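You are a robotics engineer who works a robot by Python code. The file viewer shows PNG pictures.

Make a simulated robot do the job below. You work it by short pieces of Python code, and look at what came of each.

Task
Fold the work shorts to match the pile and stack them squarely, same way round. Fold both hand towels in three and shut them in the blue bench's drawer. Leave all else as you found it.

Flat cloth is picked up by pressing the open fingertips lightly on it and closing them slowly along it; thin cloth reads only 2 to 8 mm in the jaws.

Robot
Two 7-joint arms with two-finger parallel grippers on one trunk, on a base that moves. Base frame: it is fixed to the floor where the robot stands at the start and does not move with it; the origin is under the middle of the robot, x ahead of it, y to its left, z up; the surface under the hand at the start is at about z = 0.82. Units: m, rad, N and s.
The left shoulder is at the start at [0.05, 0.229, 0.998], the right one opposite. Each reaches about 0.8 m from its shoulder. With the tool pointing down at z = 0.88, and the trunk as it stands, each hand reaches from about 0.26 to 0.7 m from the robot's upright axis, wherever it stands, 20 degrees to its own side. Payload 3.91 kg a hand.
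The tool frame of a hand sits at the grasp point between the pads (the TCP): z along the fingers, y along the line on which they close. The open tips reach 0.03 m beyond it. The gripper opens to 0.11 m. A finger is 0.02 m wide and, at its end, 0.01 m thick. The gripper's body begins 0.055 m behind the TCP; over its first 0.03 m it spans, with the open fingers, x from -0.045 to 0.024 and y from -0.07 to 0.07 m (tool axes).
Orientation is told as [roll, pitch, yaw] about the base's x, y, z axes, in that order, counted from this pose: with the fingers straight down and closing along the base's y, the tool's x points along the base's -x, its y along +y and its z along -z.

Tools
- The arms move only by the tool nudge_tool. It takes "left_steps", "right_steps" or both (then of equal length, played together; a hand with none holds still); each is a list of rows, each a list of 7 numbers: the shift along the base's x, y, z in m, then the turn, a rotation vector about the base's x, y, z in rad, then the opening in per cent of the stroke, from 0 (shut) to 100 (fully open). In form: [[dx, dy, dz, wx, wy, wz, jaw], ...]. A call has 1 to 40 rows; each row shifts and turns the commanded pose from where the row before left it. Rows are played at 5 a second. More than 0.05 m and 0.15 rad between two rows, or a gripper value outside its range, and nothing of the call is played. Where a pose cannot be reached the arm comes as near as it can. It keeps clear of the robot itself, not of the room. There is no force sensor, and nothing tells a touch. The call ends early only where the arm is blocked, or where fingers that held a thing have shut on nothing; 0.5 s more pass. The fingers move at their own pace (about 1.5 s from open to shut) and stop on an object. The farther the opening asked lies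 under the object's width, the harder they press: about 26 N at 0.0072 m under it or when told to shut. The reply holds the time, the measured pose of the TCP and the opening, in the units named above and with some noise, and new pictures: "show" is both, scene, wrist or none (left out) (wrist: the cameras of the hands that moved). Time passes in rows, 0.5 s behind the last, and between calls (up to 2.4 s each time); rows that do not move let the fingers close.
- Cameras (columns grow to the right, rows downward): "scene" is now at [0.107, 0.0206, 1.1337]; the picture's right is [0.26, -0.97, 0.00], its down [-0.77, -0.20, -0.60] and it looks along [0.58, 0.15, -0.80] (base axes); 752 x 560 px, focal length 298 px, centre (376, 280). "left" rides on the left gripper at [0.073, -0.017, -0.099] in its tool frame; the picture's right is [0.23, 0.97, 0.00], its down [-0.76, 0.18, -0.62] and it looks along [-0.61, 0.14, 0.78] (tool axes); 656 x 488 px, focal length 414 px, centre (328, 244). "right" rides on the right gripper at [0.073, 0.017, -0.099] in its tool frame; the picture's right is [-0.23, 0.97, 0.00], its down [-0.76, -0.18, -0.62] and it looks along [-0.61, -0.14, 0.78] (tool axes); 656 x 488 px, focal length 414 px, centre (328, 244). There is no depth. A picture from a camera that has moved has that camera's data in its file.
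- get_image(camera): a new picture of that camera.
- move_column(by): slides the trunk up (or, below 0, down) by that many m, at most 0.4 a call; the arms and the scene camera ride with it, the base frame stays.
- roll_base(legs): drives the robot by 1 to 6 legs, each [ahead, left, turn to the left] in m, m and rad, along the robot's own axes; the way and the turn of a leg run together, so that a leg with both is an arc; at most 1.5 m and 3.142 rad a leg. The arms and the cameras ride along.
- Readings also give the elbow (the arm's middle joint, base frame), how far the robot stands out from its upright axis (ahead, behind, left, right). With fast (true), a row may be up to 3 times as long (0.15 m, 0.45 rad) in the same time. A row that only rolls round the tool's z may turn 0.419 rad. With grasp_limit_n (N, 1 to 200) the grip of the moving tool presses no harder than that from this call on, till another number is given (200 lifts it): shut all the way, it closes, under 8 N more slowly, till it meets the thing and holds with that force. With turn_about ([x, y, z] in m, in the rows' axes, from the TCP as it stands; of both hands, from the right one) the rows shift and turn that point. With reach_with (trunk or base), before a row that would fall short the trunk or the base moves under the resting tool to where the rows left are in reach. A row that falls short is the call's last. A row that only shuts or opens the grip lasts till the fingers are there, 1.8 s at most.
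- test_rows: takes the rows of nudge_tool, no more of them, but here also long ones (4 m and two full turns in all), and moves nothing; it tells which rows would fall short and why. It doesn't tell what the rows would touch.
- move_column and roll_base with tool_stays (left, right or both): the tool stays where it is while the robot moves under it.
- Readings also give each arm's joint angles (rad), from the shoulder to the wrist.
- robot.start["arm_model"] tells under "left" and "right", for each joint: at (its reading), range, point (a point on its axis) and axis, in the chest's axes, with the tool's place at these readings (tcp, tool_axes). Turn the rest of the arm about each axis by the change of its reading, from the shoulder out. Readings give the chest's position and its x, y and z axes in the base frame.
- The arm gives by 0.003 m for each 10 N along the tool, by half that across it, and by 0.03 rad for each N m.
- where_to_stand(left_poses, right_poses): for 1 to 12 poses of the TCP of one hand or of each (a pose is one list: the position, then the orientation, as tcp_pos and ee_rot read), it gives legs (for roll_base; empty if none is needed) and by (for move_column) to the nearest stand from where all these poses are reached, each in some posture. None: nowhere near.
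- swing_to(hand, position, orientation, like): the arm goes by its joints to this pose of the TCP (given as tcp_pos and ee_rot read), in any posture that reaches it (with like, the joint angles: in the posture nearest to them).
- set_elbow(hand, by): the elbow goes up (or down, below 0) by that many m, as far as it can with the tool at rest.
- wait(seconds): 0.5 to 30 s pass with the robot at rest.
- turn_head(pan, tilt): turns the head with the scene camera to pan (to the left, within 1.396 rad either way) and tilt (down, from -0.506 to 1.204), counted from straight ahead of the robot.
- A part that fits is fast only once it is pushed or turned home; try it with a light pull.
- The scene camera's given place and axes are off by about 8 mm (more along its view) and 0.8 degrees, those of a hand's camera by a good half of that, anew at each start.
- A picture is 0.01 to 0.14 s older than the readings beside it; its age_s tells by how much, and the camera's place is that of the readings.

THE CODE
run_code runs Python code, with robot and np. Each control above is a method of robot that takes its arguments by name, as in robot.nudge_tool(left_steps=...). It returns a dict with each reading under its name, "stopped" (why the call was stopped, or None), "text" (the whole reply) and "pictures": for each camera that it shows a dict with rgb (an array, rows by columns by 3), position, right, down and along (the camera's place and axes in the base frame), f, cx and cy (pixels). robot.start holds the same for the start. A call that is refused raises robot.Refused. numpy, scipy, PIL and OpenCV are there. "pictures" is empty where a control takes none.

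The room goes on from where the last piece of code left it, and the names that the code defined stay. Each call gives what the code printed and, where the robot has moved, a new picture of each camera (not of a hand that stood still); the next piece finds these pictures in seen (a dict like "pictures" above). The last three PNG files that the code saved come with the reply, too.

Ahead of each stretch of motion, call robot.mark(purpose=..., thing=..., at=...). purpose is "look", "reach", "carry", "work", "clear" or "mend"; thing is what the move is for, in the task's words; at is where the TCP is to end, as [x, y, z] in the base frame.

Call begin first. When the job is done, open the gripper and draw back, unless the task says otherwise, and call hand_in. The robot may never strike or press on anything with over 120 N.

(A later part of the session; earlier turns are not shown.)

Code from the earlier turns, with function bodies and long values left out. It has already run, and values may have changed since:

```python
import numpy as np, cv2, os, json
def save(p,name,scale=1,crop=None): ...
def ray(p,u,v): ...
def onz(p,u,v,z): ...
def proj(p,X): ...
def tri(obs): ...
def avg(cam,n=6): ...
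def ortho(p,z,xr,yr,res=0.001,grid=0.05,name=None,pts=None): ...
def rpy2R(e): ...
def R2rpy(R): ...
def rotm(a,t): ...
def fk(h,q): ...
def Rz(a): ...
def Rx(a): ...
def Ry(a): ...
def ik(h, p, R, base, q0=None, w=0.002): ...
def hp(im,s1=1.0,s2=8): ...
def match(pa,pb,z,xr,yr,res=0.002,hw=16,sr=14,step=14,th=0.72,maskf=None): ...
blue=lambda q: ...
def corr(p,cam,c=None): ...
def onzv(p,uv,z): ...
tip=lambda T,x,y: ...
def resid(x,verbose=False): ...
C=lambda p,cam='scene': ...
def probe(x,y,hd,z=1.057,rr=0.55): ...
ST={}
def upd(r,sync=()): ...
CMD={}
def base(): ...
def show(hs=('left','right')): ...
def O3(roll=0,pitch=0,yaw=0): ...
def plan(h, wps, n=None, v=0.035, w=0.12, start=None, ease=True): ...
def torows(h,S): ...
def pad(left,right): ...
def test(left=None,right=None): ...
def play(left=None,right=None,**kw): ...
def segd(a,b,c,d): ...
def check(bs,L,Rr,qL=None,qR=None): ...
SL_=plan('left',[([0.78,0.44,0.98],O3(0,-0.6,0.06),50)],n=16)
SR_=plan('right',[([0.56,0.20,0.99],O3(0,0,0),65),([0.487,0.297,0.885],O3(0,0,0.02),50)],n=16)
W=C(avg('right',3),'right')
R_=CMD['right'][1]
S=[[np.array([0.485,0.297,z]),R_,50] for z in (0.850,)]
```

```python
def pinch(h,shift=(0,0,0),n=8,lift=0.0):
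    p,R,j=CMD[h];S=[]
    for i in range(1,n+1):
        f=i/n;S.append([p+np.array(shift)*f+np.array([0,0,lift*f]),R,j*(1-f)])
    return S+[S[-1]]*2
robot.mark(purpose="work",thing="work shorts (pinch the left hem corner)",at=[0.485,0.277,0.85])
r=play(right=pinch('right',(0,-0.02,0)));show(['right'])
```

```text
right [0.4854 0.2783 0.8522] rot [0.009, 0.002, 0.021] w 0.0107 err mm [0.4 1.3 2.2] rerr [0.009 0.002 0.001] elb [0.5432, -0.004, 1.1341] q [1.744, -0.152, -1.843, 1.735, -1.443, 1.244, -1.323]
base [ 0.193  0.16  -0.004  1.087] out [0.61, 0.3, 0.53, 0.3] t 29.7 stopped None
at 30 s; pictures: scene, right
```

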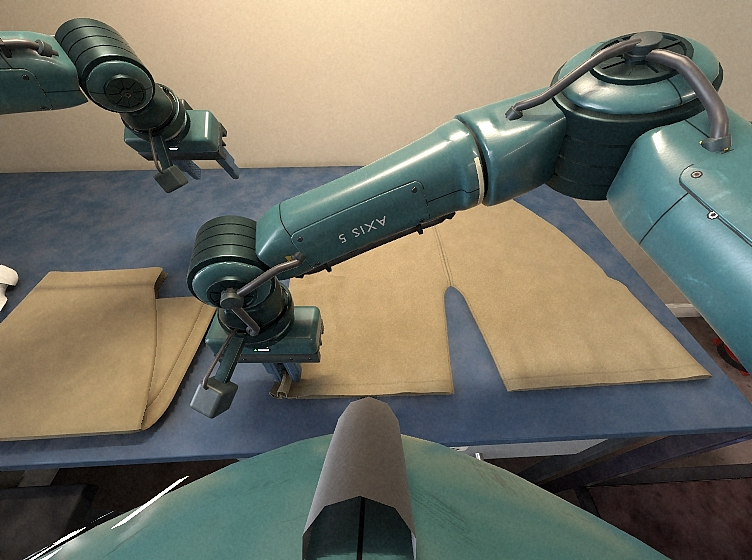

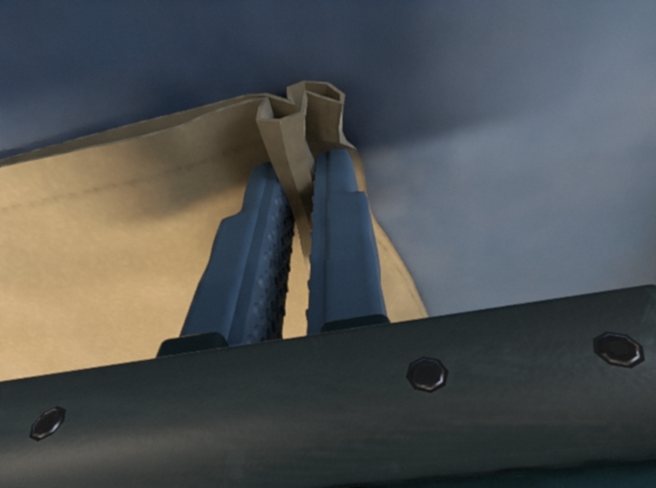

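```python
SR_=plan('right',[([0.49,0.262,0.885],None,0),([0.515,0.16,0.945],O3(0.1,0,0.04),0)],n=13)
SL_=plan('left',[([0.85,0.33,0.93],O3(0,-0.6,0.05),48),([0.903,0.211,0.878],O3(0,-0.6,0.03),46)],n=13)
SL_=[CMD['left']]*3+SL_
r=test(SL_,SR_)
if 'every row' in r['text']:
    robot.mark(purpose="work",thing="work shorts (lift the hem corner, reach for the waistband)",at=[0.903,0.211,0.853])
    r=play(SL_,SR_);show()
    W=C(avg('left',3),'left')
    ortho(W,0.827,(0.83,1.01),(0.13,0.31),res=0.0003,grid=0.01,name='a1.png')
```

```text
TEST 16 every row is in reach
left [0.9028 0.2103 0.8767] rot [-0.002, -0.597, 0.038] w 0.052 err mm [-0.2 -0.7 -1.3] rerr [-0.002  0.003  0.007] elb [0.554, 0.376, 1.0887] q [1.599, 0.023, -1.913, 0.73, 1.379, -0.946, 0.909]
right [0.5148 0.1605 0.9442] rot [0.096, 0.002, 0.038] w 0.0044 err mm [-0.2  0.5 -0.8] rerr [-0.004  0.002 -0.002] elb [0.5279, -0.1549, 1.1761] q [1.881, 0.344, -1.705, 2.059, -1.326, 1.316, -1.503]
base [ 0.193  0.16  -0.004  1.087] out [0.74, 0.3, 0.3, 0.37] t 33.5 stopped None
at 33 s; pictures: scene, right, left, a1.png
```

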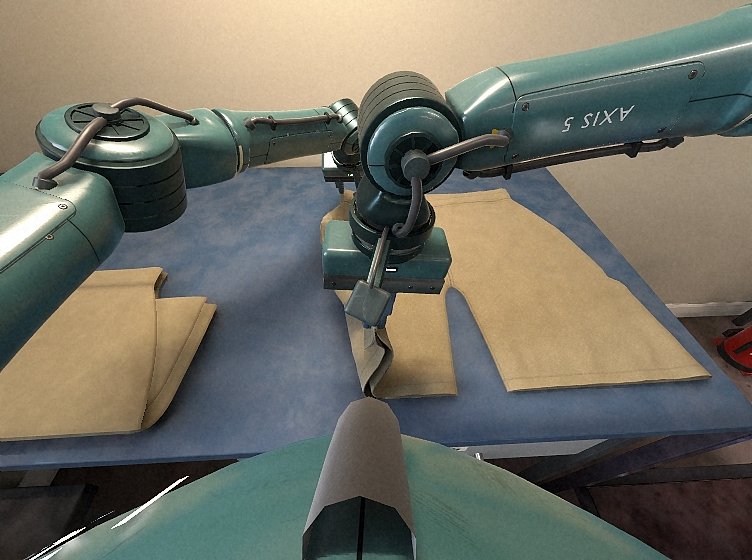

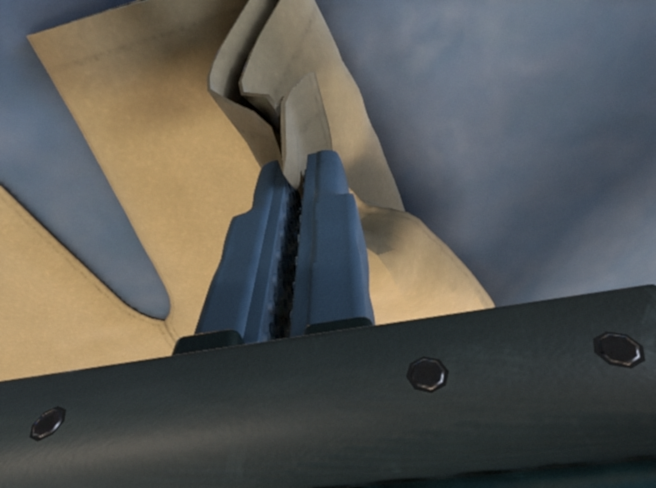

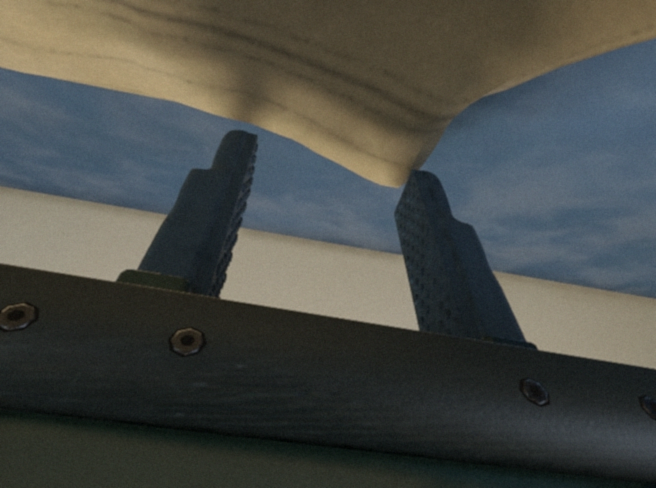

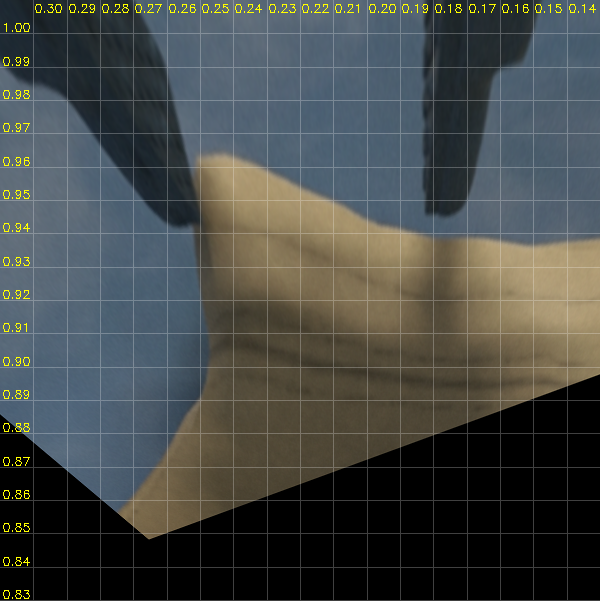

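```python
robot.mark(purpose="reach",thing="work shorts (left end of the waistband)",at=[0.915,0.213,0.851])
R_=CMD['left'][1]
S=[[np.array([x,0.213,z]),R_,46] for x,z in ((0.91,0.869),(0.914,0.861),(0.915,0.855),(0.915,0.8515),(0.915,0.8515))]
r=play(left=S);show(['left'])
```

```text
left [0.9153 0.2123 0.8542] rot [-0.007, -0.604, 0.031] w 0.0481 err mm [ 0.3 -0.7  2.7] rerr [-0.006 -0.004 -0.003] elb [0.5519, 0.3582, 1.0671] q [1.525, -0.037, -1.888, 0.569, 1.389, -0.897, 0.806]
base [ 0.192  0.16  -0.004  1.087] out [0.75, 0.3, 0.3, 0.37] t 34.5 stopped None
at 35 s; pictures: scene, left
```

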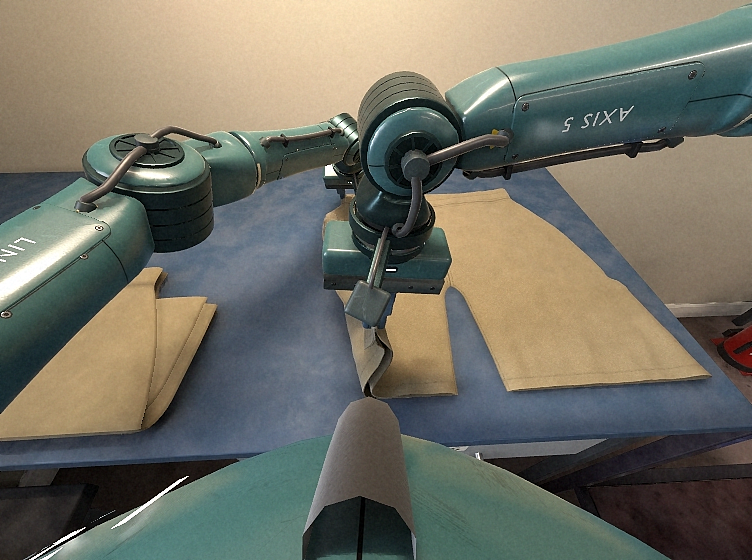

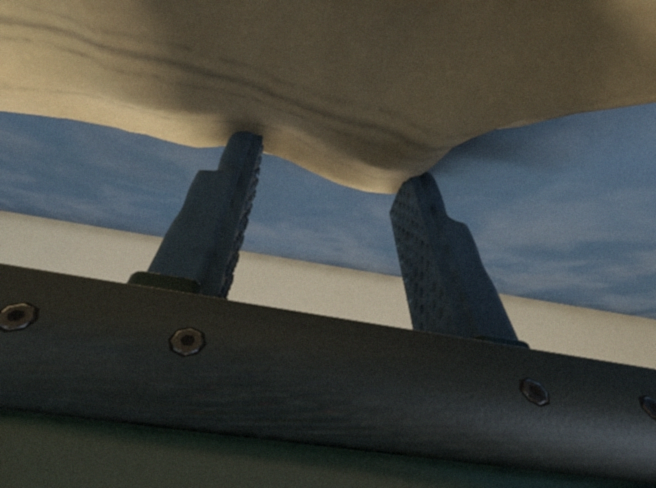

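```python
robot.mark(purpose="work",thing="work shorts (pinch the waistband)",at=[0.915,0.2,0.852])
r=play(left=pinch('left',(0,-0.014,0),lift=0.001));show(['left'])
```

```text
left [0.9157 0.1993 0.8544] rot [0.003, -0.604, 0.028] w 0.0073 err mm [0.7 0.3 1.9] rerr [ 0.003 -0.004 -0.   ] elb [0.5499, 0.3401, 1.0632] q [1.513, -0.096, -1.876, 0.49, 1.388, -0.911, 0.785]
base [ 0.193  0.16  -0.004  1.087] out [0.75, 0.3, 0.3, 0.37] t 36.6 stopped None
at 37 s; pictures: scene, left
```

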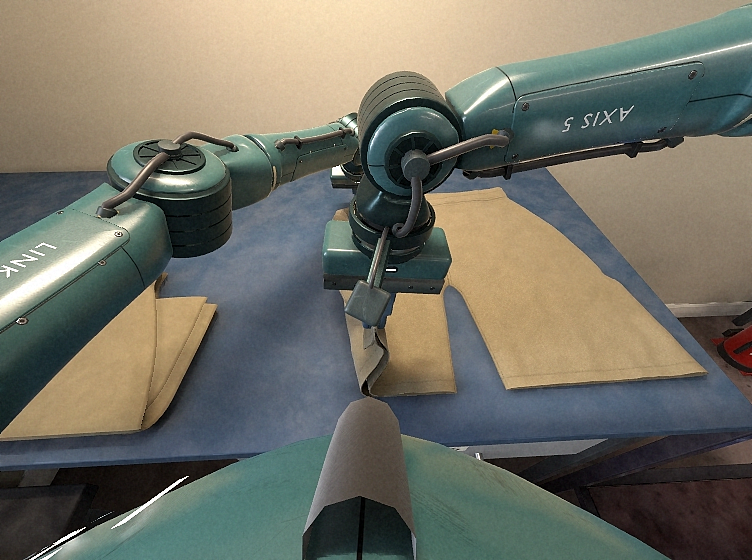

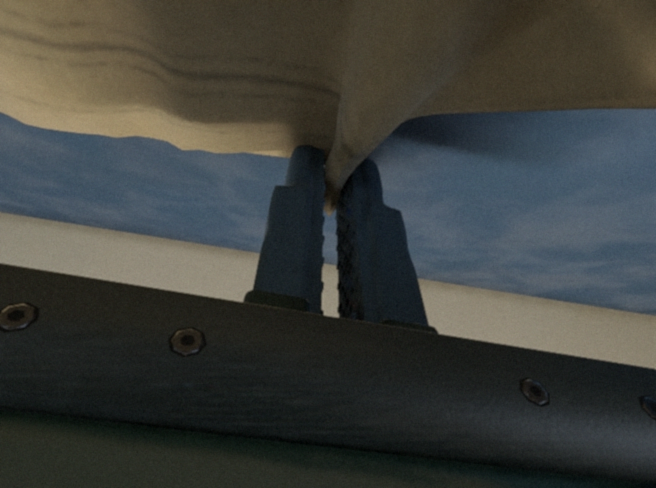

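```python
SL_=plan('left',[([0.908,0.19,0.89],O3(0,-0.63,0.03),0),([0.897,0.145,0.935],O3(0.0,-0.7,0.04),0)],n=10)
SR_=plan('right',[([0.512,0.08,0.98],O3(0.15,0,0.05),0),([0.512,-0.02,0.995],O3(0.2,0,0.06),0)],n=10)
r=test(SL_,SR_)
if 'every row' in r['text']:
    robot.mark(purpose="work",thing="work shorts (fold the left leg over the right)",at=[0.897,0.145,0.935])
    r=play(SL_,SR_);show()
def leg(frm,to):
    th=to[2]-frm[2];d=Rz(-frm[2])[:2,:2]@(np.array(to[:2])-frm[:2])
    if abs(th)<1e-4: return [float(d[0]),float(d[1]),0.0]
    Mx=np.array([[np.sin(th),-(1-np.cos(th))],[1-np.cos(th),np.sin(th)]])/th
    a=np.linalg.solve(Mx,d);return [float(a[0]),float(a[1]),float(th)]
q=(ST['left_joint angles'],ST['right_joint angles'])
for bs in ((0.175,0.10,-0.1,1.087),(0.16,0.02,-0.3,1.087),(0.155,-0.06,-0.5,1.087)):
    q=check(bs,CMD['left'],CMD['right'],*q)
q=check(bs,([0.94,-0.13,0.862],O3(0.1,-0.62,0.06)),([0.525,-0.265,0.865],O3(0.5,0,0.12)),*q)
```

```text
TEST 10 every row is in reach
left [0.8967 0.1445 0.9341] rot [0.002, -0.697, 0.037] w 0.0068 err mm [-0.3 -0.5 -0.9] rerr [ 0.001  0.003 -0.002] elb [0.5481, 0.334, 1.1159] q [1.689, -0.115, -1.93, 0.702, 1.346, -0.991, 1.028]
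right [ 0.5124 -0.0199  0.9948] rot [0.197, -0.002, 0.058] w 0.0044 err mm [ 0.4  0.1 -0.2] rerr [-0.003 -0.002 -0.002] elb [0.3967, -0.3321, 1.1482] q [1.957, 1.072, -1.625, 2.293, -1.169, 1.478, -1.97]
base [ 0.193  0.16  -0.004  1.087] out [0.73, 0.3, 0.3, 0.55] t 39.1 stopped None
  left err 0.0 q [ 1.75  0.21 -1.97  0.97  1.3  -0.96  1.09] elb [0.55 0.34 1.13] S-W 0.558
  right err 0.0 q [ 1.92  0.71 -1.62  2.11 -1.19  1.4  -1.91] elb [ 0.42 -0.34  1.17] S-W 0.335
  min dist 0.306
  left err 0.0 q [ 1.85  0.73 -2.06  1.32  1.21 -0.94  1.13] elb [0.56 0.34 1.14] S-W 0.506
  right err 0.0 q [ 1.89  0.2  -1.59  1.78 -1.19  1.36 -1.94] elb [ 0.41 -0.34  1.18] S-W 0.416
  min dist 0.307
  left err 0.0 q [ 1.96  1.27 -2.09  1.54  1.12 -0.97  0.98] elb [0.54 0.32 1.12] S-W 0.467
  right err 0.0 q [ 1.89 -0.27 -1.55  1.41 -1.17  1.38 -2.03] elb [ 0.38 -0.33  1.18] S-W 0.491
  min dist 0.25
  left err 0.0001 q [ 1.56  0.3  -1.96  0.61  1.29 -1.06  1.1 ] elb [0.61 0.04 1.08] S-W 0.594
  right err 0.0 q [ 1.49  0.44 -1.63  1.59 -1.2   1.24 -2.7 ] elb [ 0.29 -0.52  1.06] S-W 0.456
  min dist 0.327
at 39 s; pictures: scene, right, left
```

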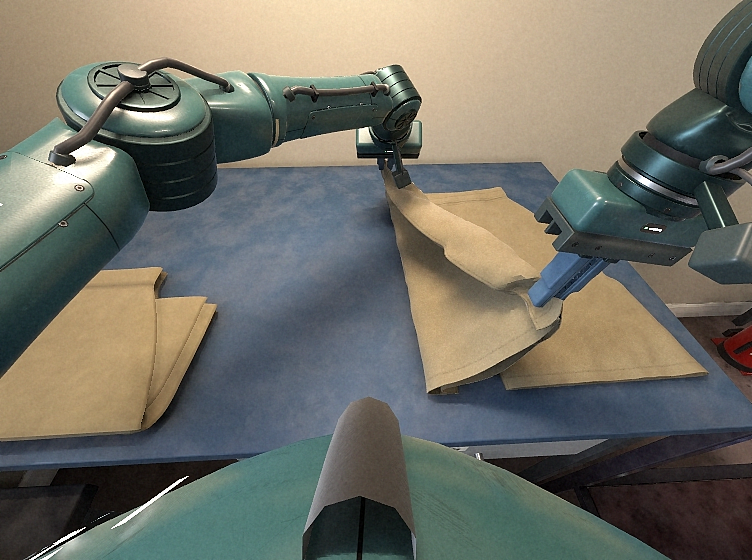

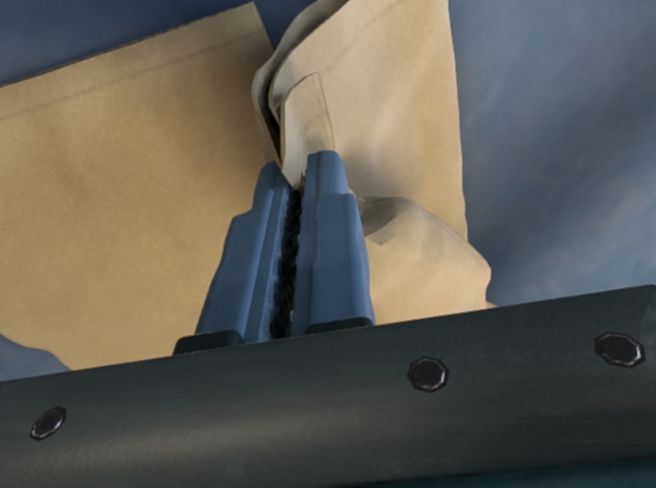

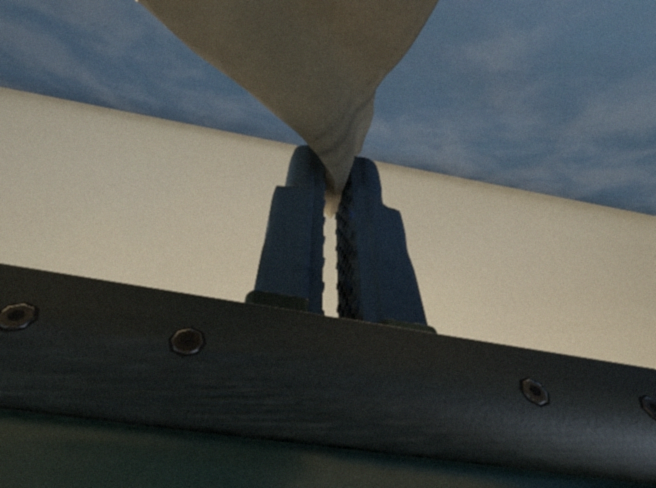

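```python
b0=ST['robot x, y, heading']
w1=(0.172,0.095,-0.1);w2=(0.158,-0.055,-0.5)
legs=[leg(b0,w1),leg(w1,w2)];print(legs)
robot.mark(purpose="work",thing="work shorts (side-step during the fold)",at=[0.897,0.145,0.935])
r=robot.roll_base(legs=legs,tool_stays='both');upd(r);show()
upd(r,('left','right'))
r=robot.turn_head(pan=0.4,tilt=0.8);upd(r)
Q=C(avg('scene',4))
ortho(Q,0.825,(0.35,1.05),(-0.4,0.45),res=0.001,name='a1.png',pts=[(0.494,-0.298),(0.977,-0.147),(0.657,0.029)])
```

```text
[[-0.019897668369616556, -0.06614859197987218, -0.096], [0.03116064268960827, -0.14842528101550825, -0.4]]
left [0.8975 0.1471 0.934 ] rot [-0.003, -0.701, 0.045] w 0.0068 err mm [ 0.5  2.1 -1. ] rerr [-0.002 -0.001  0.003] elb [0.542, 0.327, 1.1219] q [1.988, 1.257, -2.128, 1.543, 1.119, -0.963, 1.007]
right [ 0.5131 -0.0186  0.9941] rot [0.202, 0.002, 0.059] w 0.0044 err mm [ 1.1  1.4 -0.9] rerr [ 0.002  0.002 -0.001] elb [0.3851, -0.3269, 1.1821] q [1.899, -0.255, -1.56, 1.426, -1.157, 1.363, -2.028]
base [ 0.158 -0.055 -0.491  1.087] out [0.58, 0.3, 0.58, 0.3] t 44.9 stopped None
at 46 s; pictures: scene, a1.png
```

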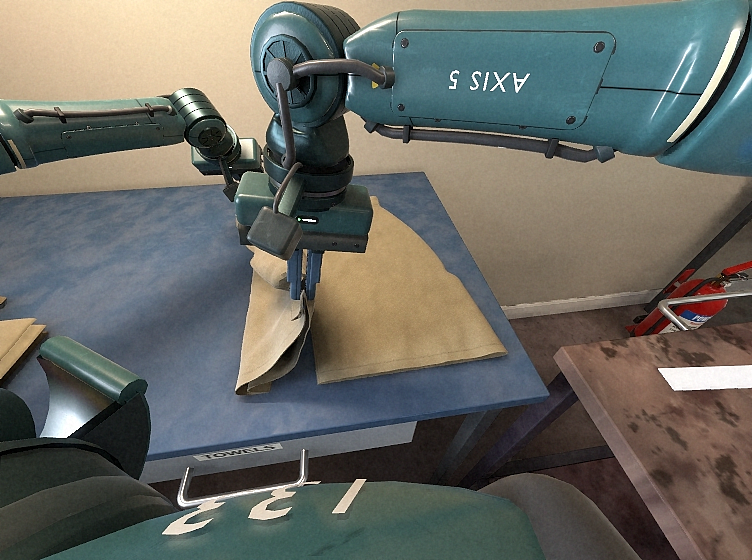

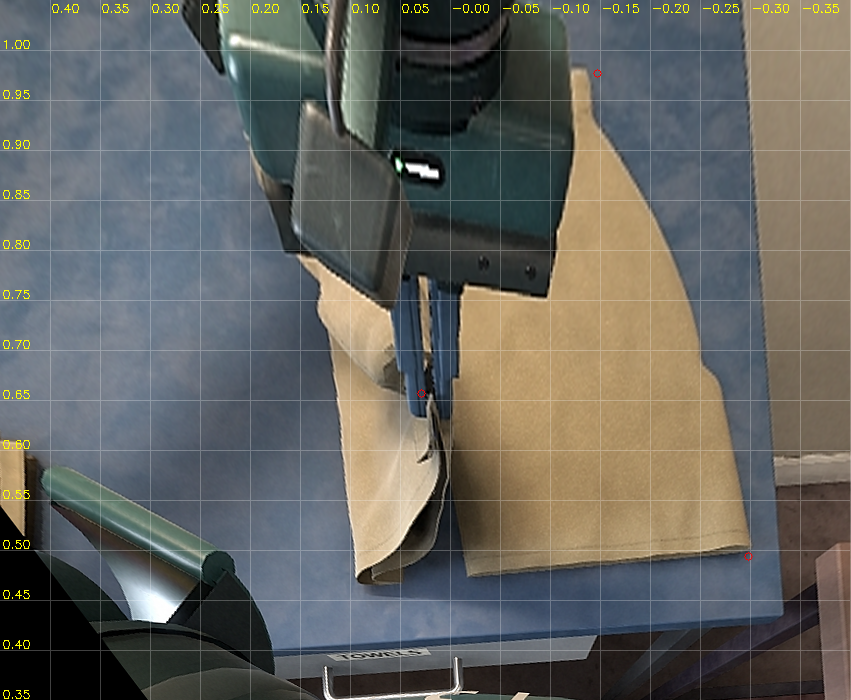

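```python
SL_=plan('left',[([0.91,0.04,0.965],O3(0.05,-0.68,0.05),0),([0.925,-0.05,0.94],O3(0.15,-0.65,0.06),0),([0.932,-0.098,0.878],O3(0.25,-0.62,0.06),0)],n=18)
SR_=plan('right',[([0.52,-0.135,0.995],O3(0.35,0,0.08),0),([0.528,-0.222,0.935],O3(0.5,0,0.1),0),([0.532,-0.262,0.88],O3(0.55,0,0.12),0)],n=18)
r=test(SL_,SR_)
if 'every row' in r['text']:
    robot.mark(purpose="work",thing="work shorts (fold the left leg over the right)",at=[0.932,-0.098,0.878])
    r=play(SL_,SR_);show()
    Q=C(avg('scene',4))
    ortho(Q,0.83,(0.35,1.05),(-0.4,0.2),res=0.0007,name='a1.png')
```

```text
TEST 18 every row is in reach
left [ 0.9317 -0.098   0.8778] rot [0.244, -0.619, 0.063] w 0.0068 err mm [-0.3  0.  -0.2] rerr [-0.005  0.001 -0.   ] elb [0.6119, 0.049, 1.0909] q [1.613, 0.316, -2.018, 0.684, 1.258, -1.206, 1.161]
right [ 0.5326 -0.2613  0.8803] rot [0.55, 0.004, 0.122] w 0.0039 err mm [0.6 0.7 0.3] rerr [-0.     0.004  0.002] elb [0.29, -0.5181, 1.0569] q [1.463, 0.445, -1.566, 1.56, -1.168, 1.285, -2.726]
base [ 0.158 -0.055 -0.491  1.088] out [0.73, 0.3, 0.38, 0.4] t 50.3 stopped None
at 51 s; pictures: scene, right, left, a1.png
```

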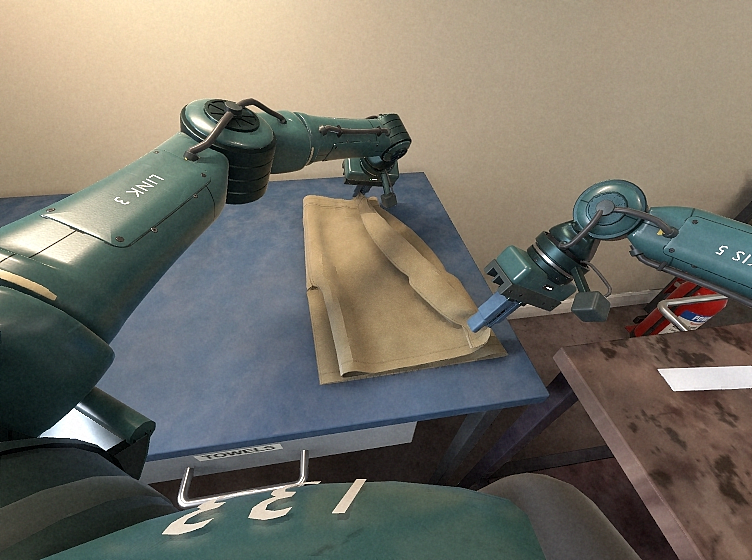

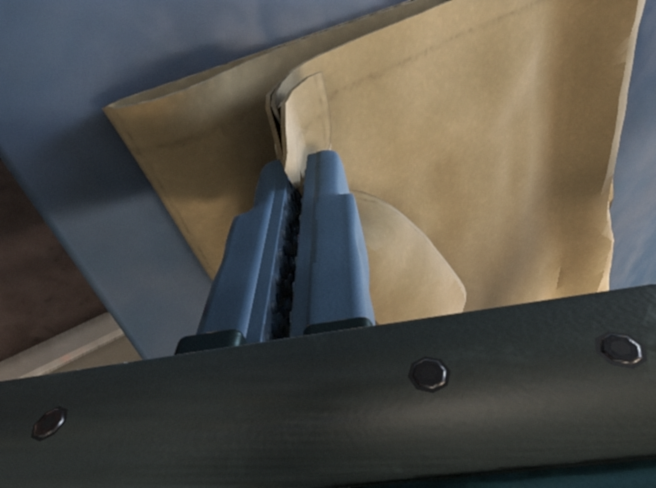

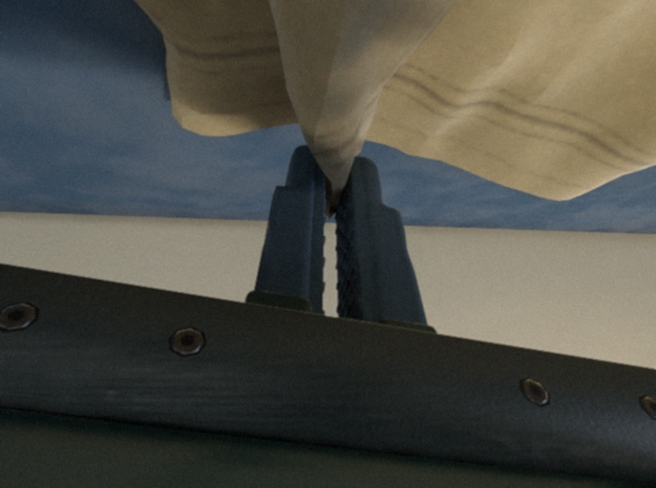

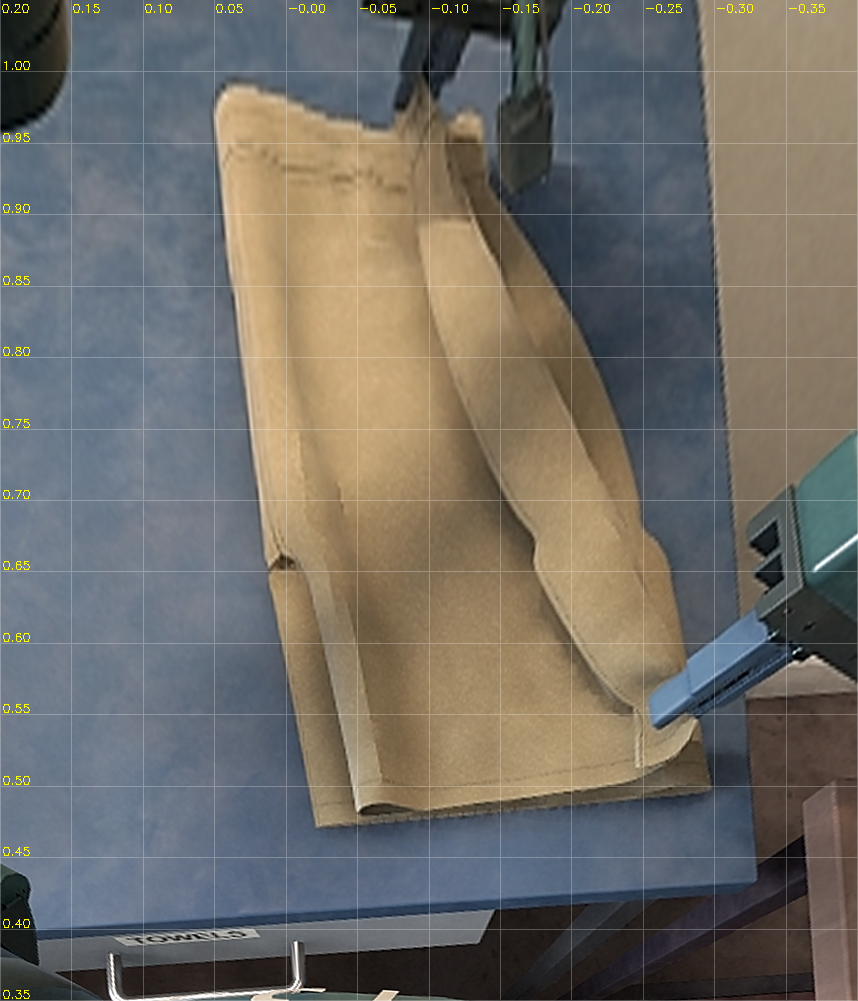

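```python
save(Q,'a1.png',5,(280,170,530,400))
W=C(avg('right',3),'right');WL=C(avg('left',3),'left')
ortho(W,0.83,(0.42,0.75),(-0.35,0.08),res=0.0005,grid=0.02,name='a2.png')
ortho(WL,0.83,(0.85,1.03),(-0.2,0.08),res=0.0003,grid=0.02,name='a3.png')
```

```text
at 51 s; pictures: a1.png, a2.png, a3.png
```

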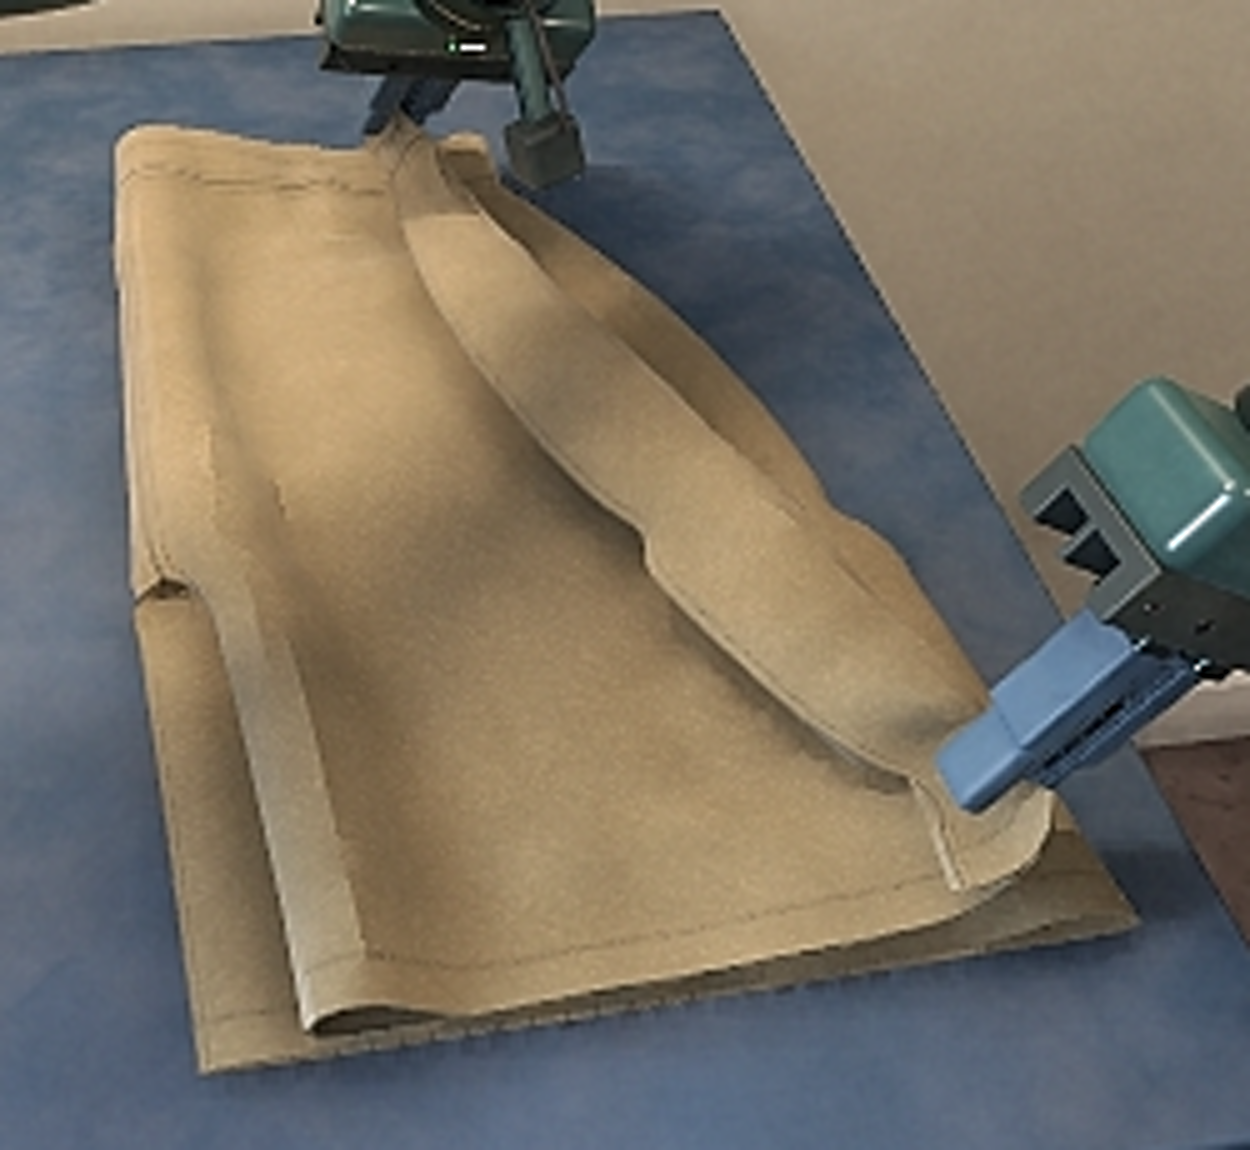

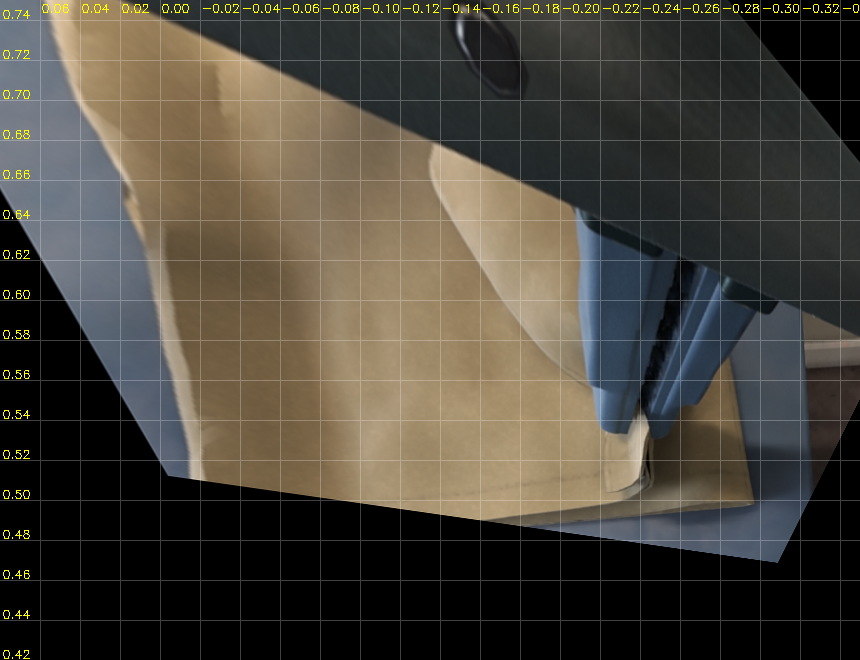

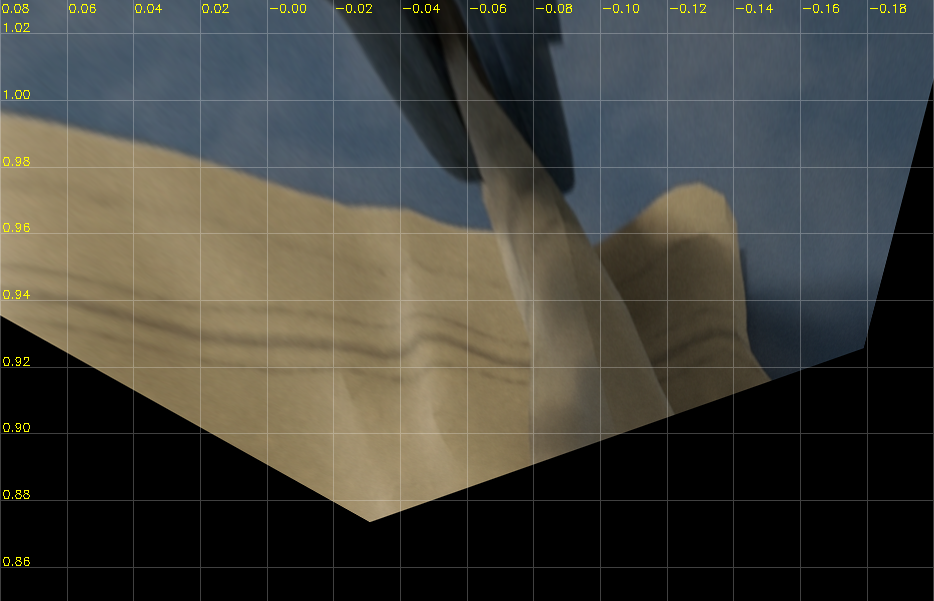

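```python
robot.mark(purpose="clear",thing="work shorts",at=[0.9,-0.11,0.94])
SL_=plan('left',[([0.928,-0.100,0.868],None,0)],n=2)
SR_=plan('right',[([0.531,-0.258,0.868],None,0)],n=2)
SL_+=plan('left',[([0.928,-0.112,0.868],None,35)],n=4,start=SL_[-1])
SR_+=plan('right',[([0.531,-0.272,0.868],None,35)],n=4,start=SR_[-1])
SL_+=plan('left',[([0.922,-0.135,0.875],None,40),([0.90,-0.14,0.93],O3(0.1,-0.62,0.06),40)],n=6,start=SL_[-1])
SR_+=plan('right',[([0.531,-0.30,0.875],None,40),([0.535,-0.315,0.94],O3(0.4,0,0.1),40)],n=6,start=SR_[-1])
r=test(SL_,SR_)
if 'every row' in r['text']:
    r=play(SL_,SR_);show()
    Q=C(avg('scene',4))
    ortho(Q,0.83,(0.35,1.05),(-0.4,0.2),res=0.0007,name='a1.png')
    save(Q,'a2.png',5,(280,170,530,400))
```

```text
TEST 12 every row is in reach
left [ 0.8999 -0.1397  0.9302] rot [0.101, -0.62, 0.059] w 0.0442 err mm [-0.1  0.3  0.2] rerr [ 0.001  0.    -0.   ] elb [0.6127, 0.0711, 1.1349] q [1.766, 0.382, -2.025, 0.951, 1.314, -1.21, 1.258]
right [ 0.5352 -0.3152  0.9405] rot [0.4, -0.004, 0.099] w 0.0439 err mm [ 0.2 -0.2  0.5] rerr [ 0.    -0.004 -0.001] elb [0.2769, -0.53, 1.1001] q [1.618, 0.503, -1.545, 1.553, -1.173, 1.442, -2.698]
base [ 0.158 -0.055 -0.491  1.086] out [0.73, 0.3, 0.4, 0.42] t 53.8 stopped None
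at 54 s; pictures: scene, right, left, a1.png, a2.png
```

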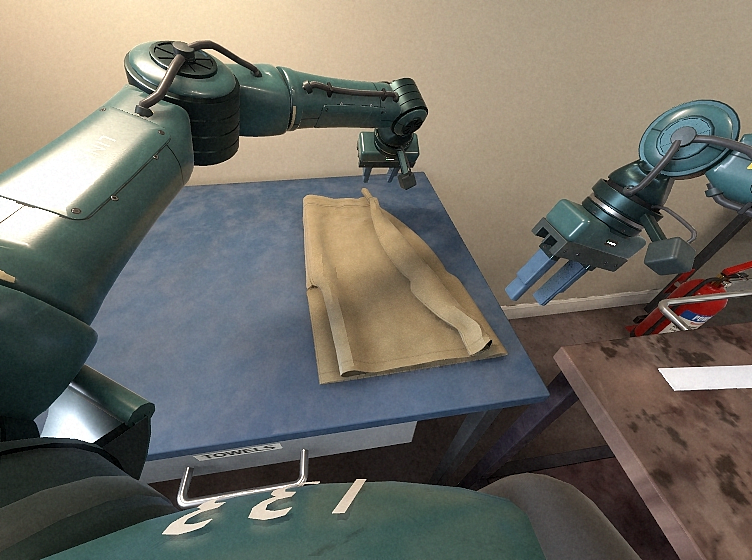

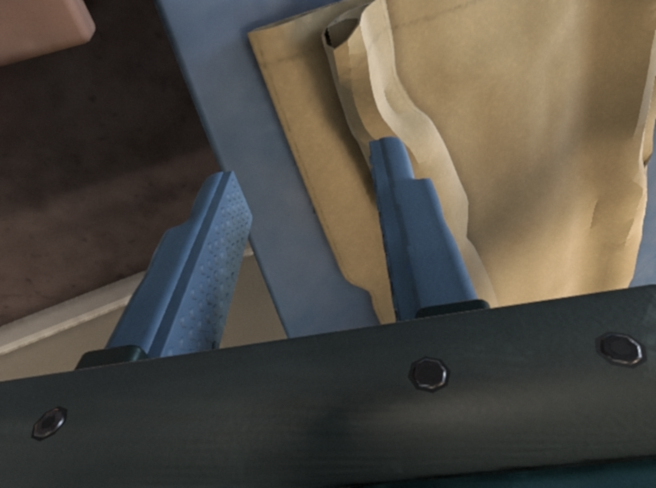

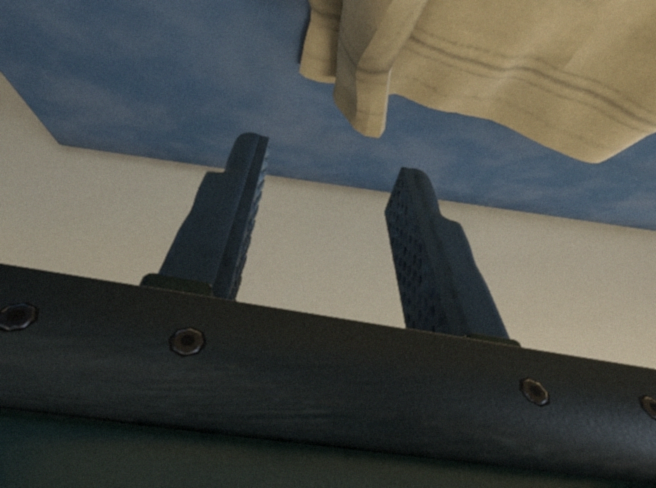

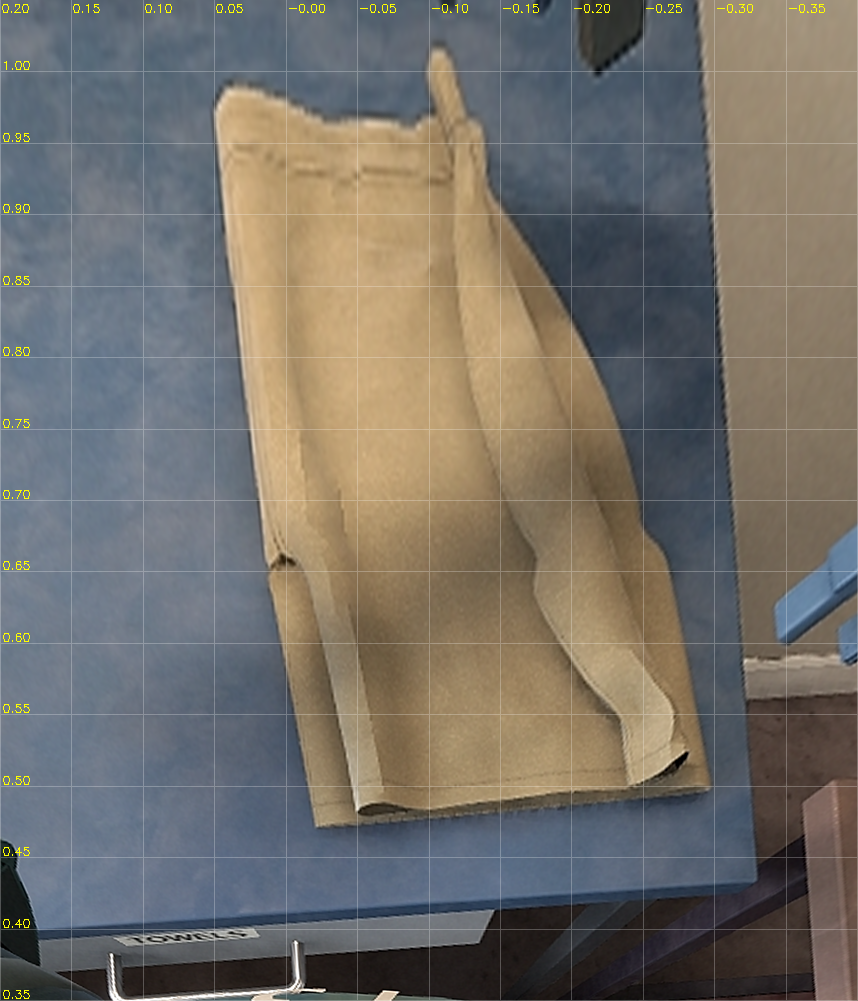

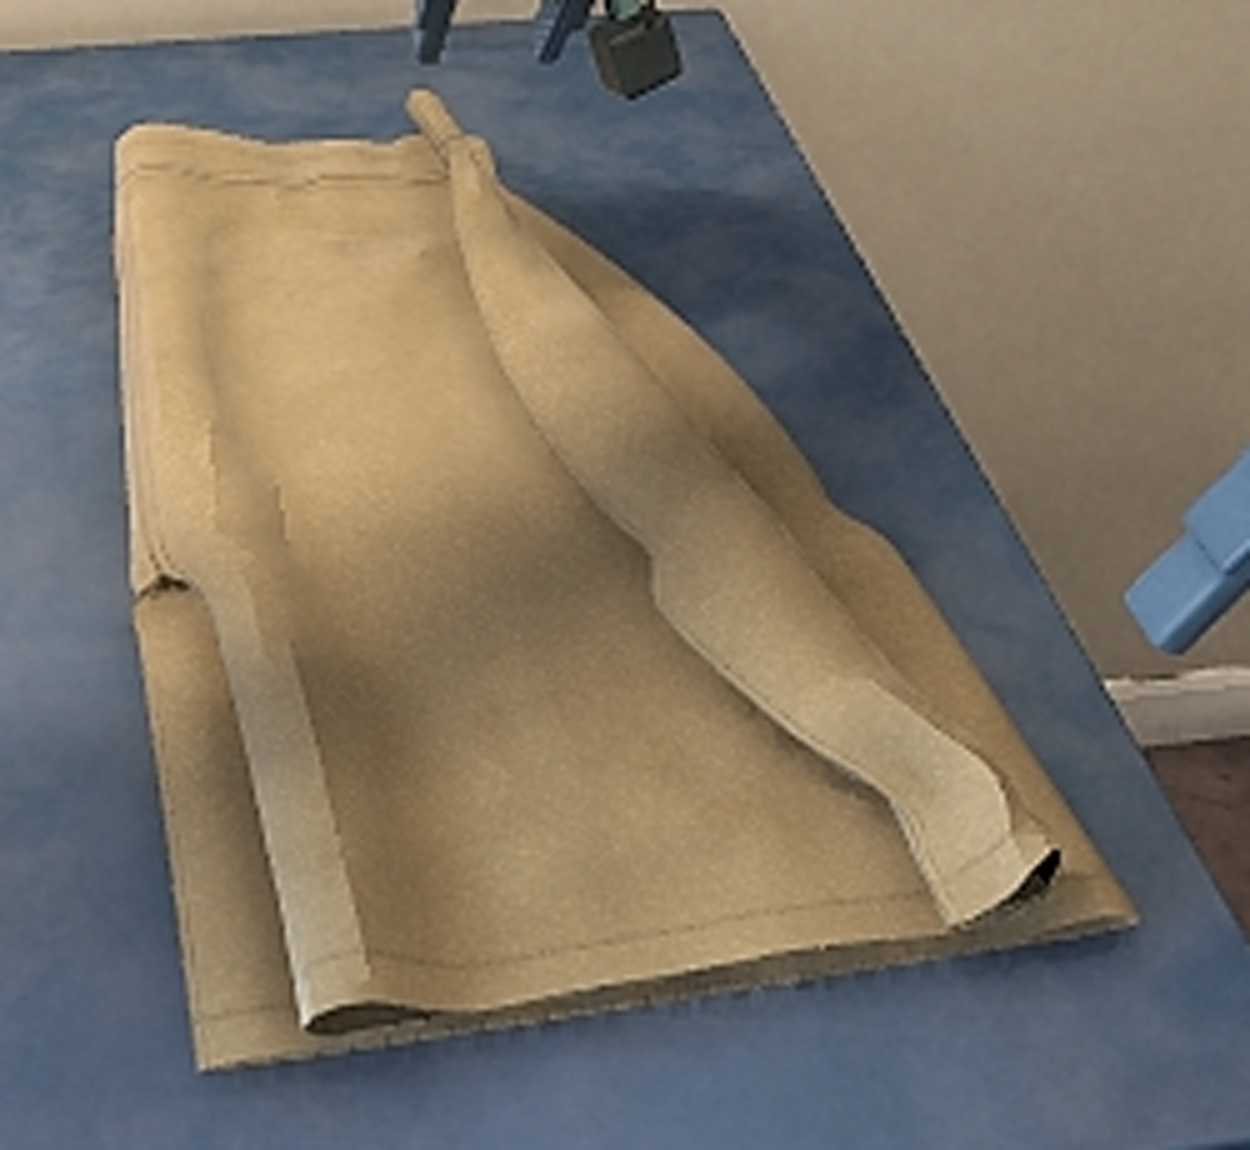

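```python
robot.mark(purpose="work",thing="work shorts (smooth the turned-back side edge)",at=[0.845,-0.255,0.88])
R_=O3(0.0,-0.55,0.22)
SL_=plan('left',[([0.835,-0.135,0.895],R_,100),([0.818,-0.143,0.8605],R_,100)],n=9)
SL_+=plan('left',[([0.825,-0.178,0.8605],None,None),([0.833,-0.212,0.873],None,None),([0.842,-0.255,0.873],None,None),([0.84,-0.268,0.915],None,None)],n=13,start=SL_[-1])
r=test(SL_)
if 'every row' in r['text']:
    r=play(SL_);show(['left'])
    Q=C(avg('scene',4))
    ortho(Q,0.83,(0.35,1.05),(-0.4,0.2),res=0.0007,name='a1.png')
```

```text
TEST 22 every row is in reach
left [ 0.8404 -0.268   0.9153] rot [-0.002, -0.55, 0.22] w 0.1095 err mm [0.4 0.  0.3] rerr [-0.002 -0.    -0.001] elb [0.5732, -0.0429, 1.1021] q [1.642, -0.005, -1.885, 0.555, 1.34, -1.314, 1.346]
base [ 0.158 -0.055 -0.491  1.086] out [0.76, 0.3, 0.3, 0.42] t 58.5 stopped None
at 59 s; pictures: scene, left, a1.png
```

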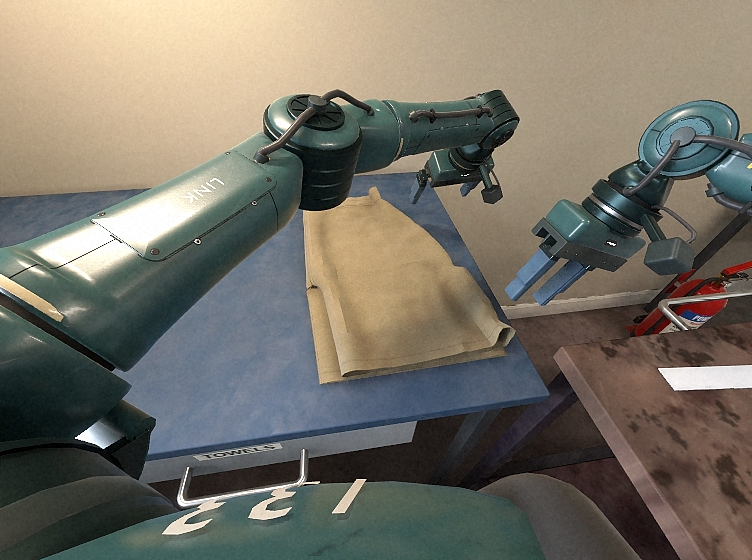

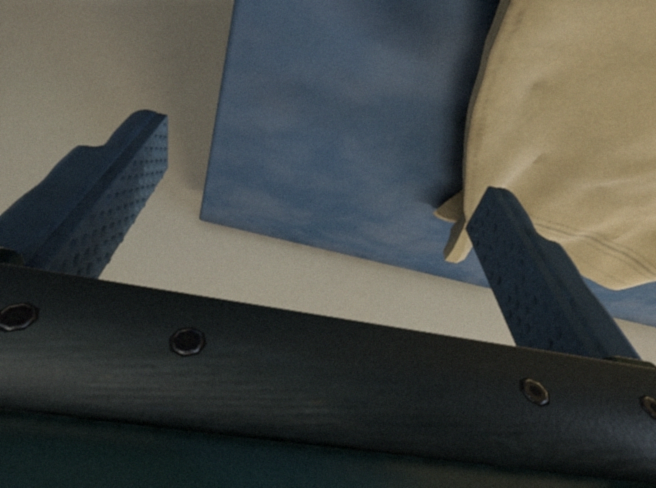

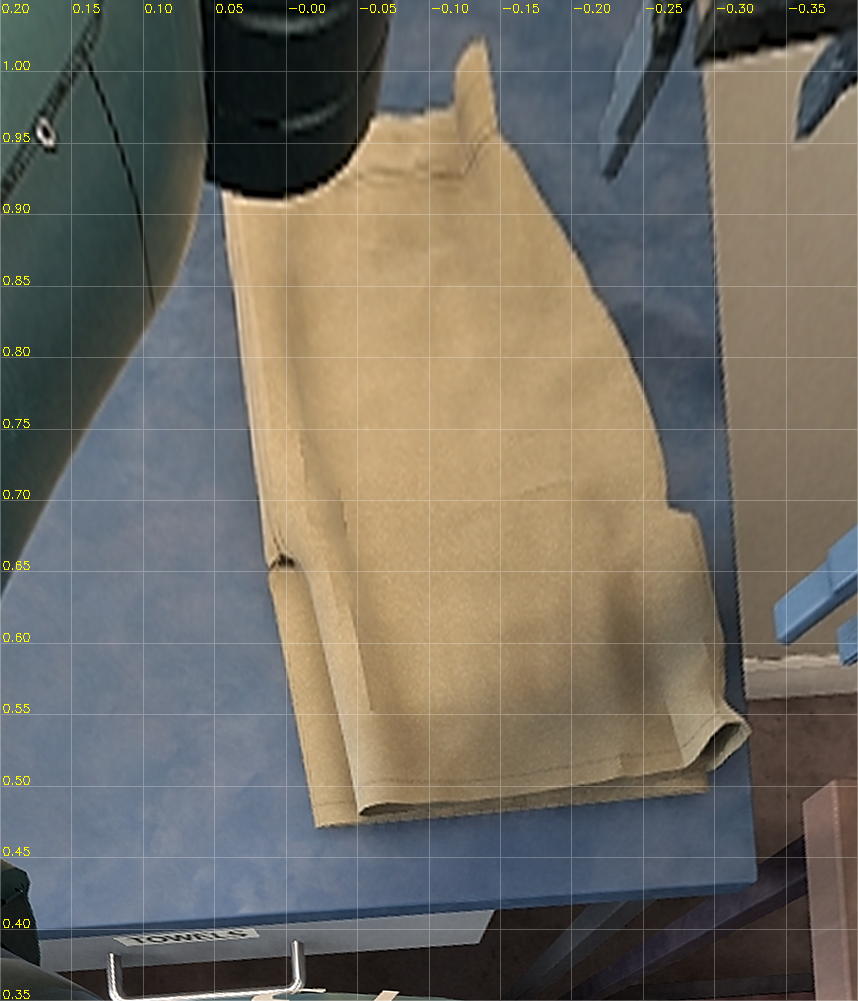

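```python
robot.mark(purpose="reach",thing="work shorts (cross-fold line)",at=[0.68,-0.03,0.855])
r=robot.roll_base(legs=[leg(ST['robot x, y, heading'],(0.16,-0.03,0.03))]);upd(r,('left','right'));show()
r=robot.turn_head(pan=-0.05,tilt=0.8);upd(r)
Q=C(avg('scene',4))
ortho(Q,0.83,(0.35,1.05),(-0.4,0.2),res=0.0007,name='a1.png')
```

```text
left [0.8555 0.1205 0.9155] rot [-0.002, -0.55, 0.74] w 0.1095 err mm [0. 0. 0.] rerr [0. 0. 0.] elb [0.5118, 0.183, 1.1023] q [1.642, -0.005, -1.885, 0.559, 1.339, -1.314, 1.349]
right [ 0.6142 -0.0719  0.9403] rot [0.399, -0.002, 0.62] w 0.0439 err mm [0. 0. 0.] rerr [0. 0. 0.] elb [0.4981, -0.387, 1.1041] q [1.634, 0.503, -1.567, 1.555, -1.157, 1.429, -2.704]
base [ 0.158 -0.034  0.026  1.086] out [0.76, 0.3, 0.3, 0.42] t 60.4 stopped None
at 62 s; pictures: scene, right, left, a1.png
```

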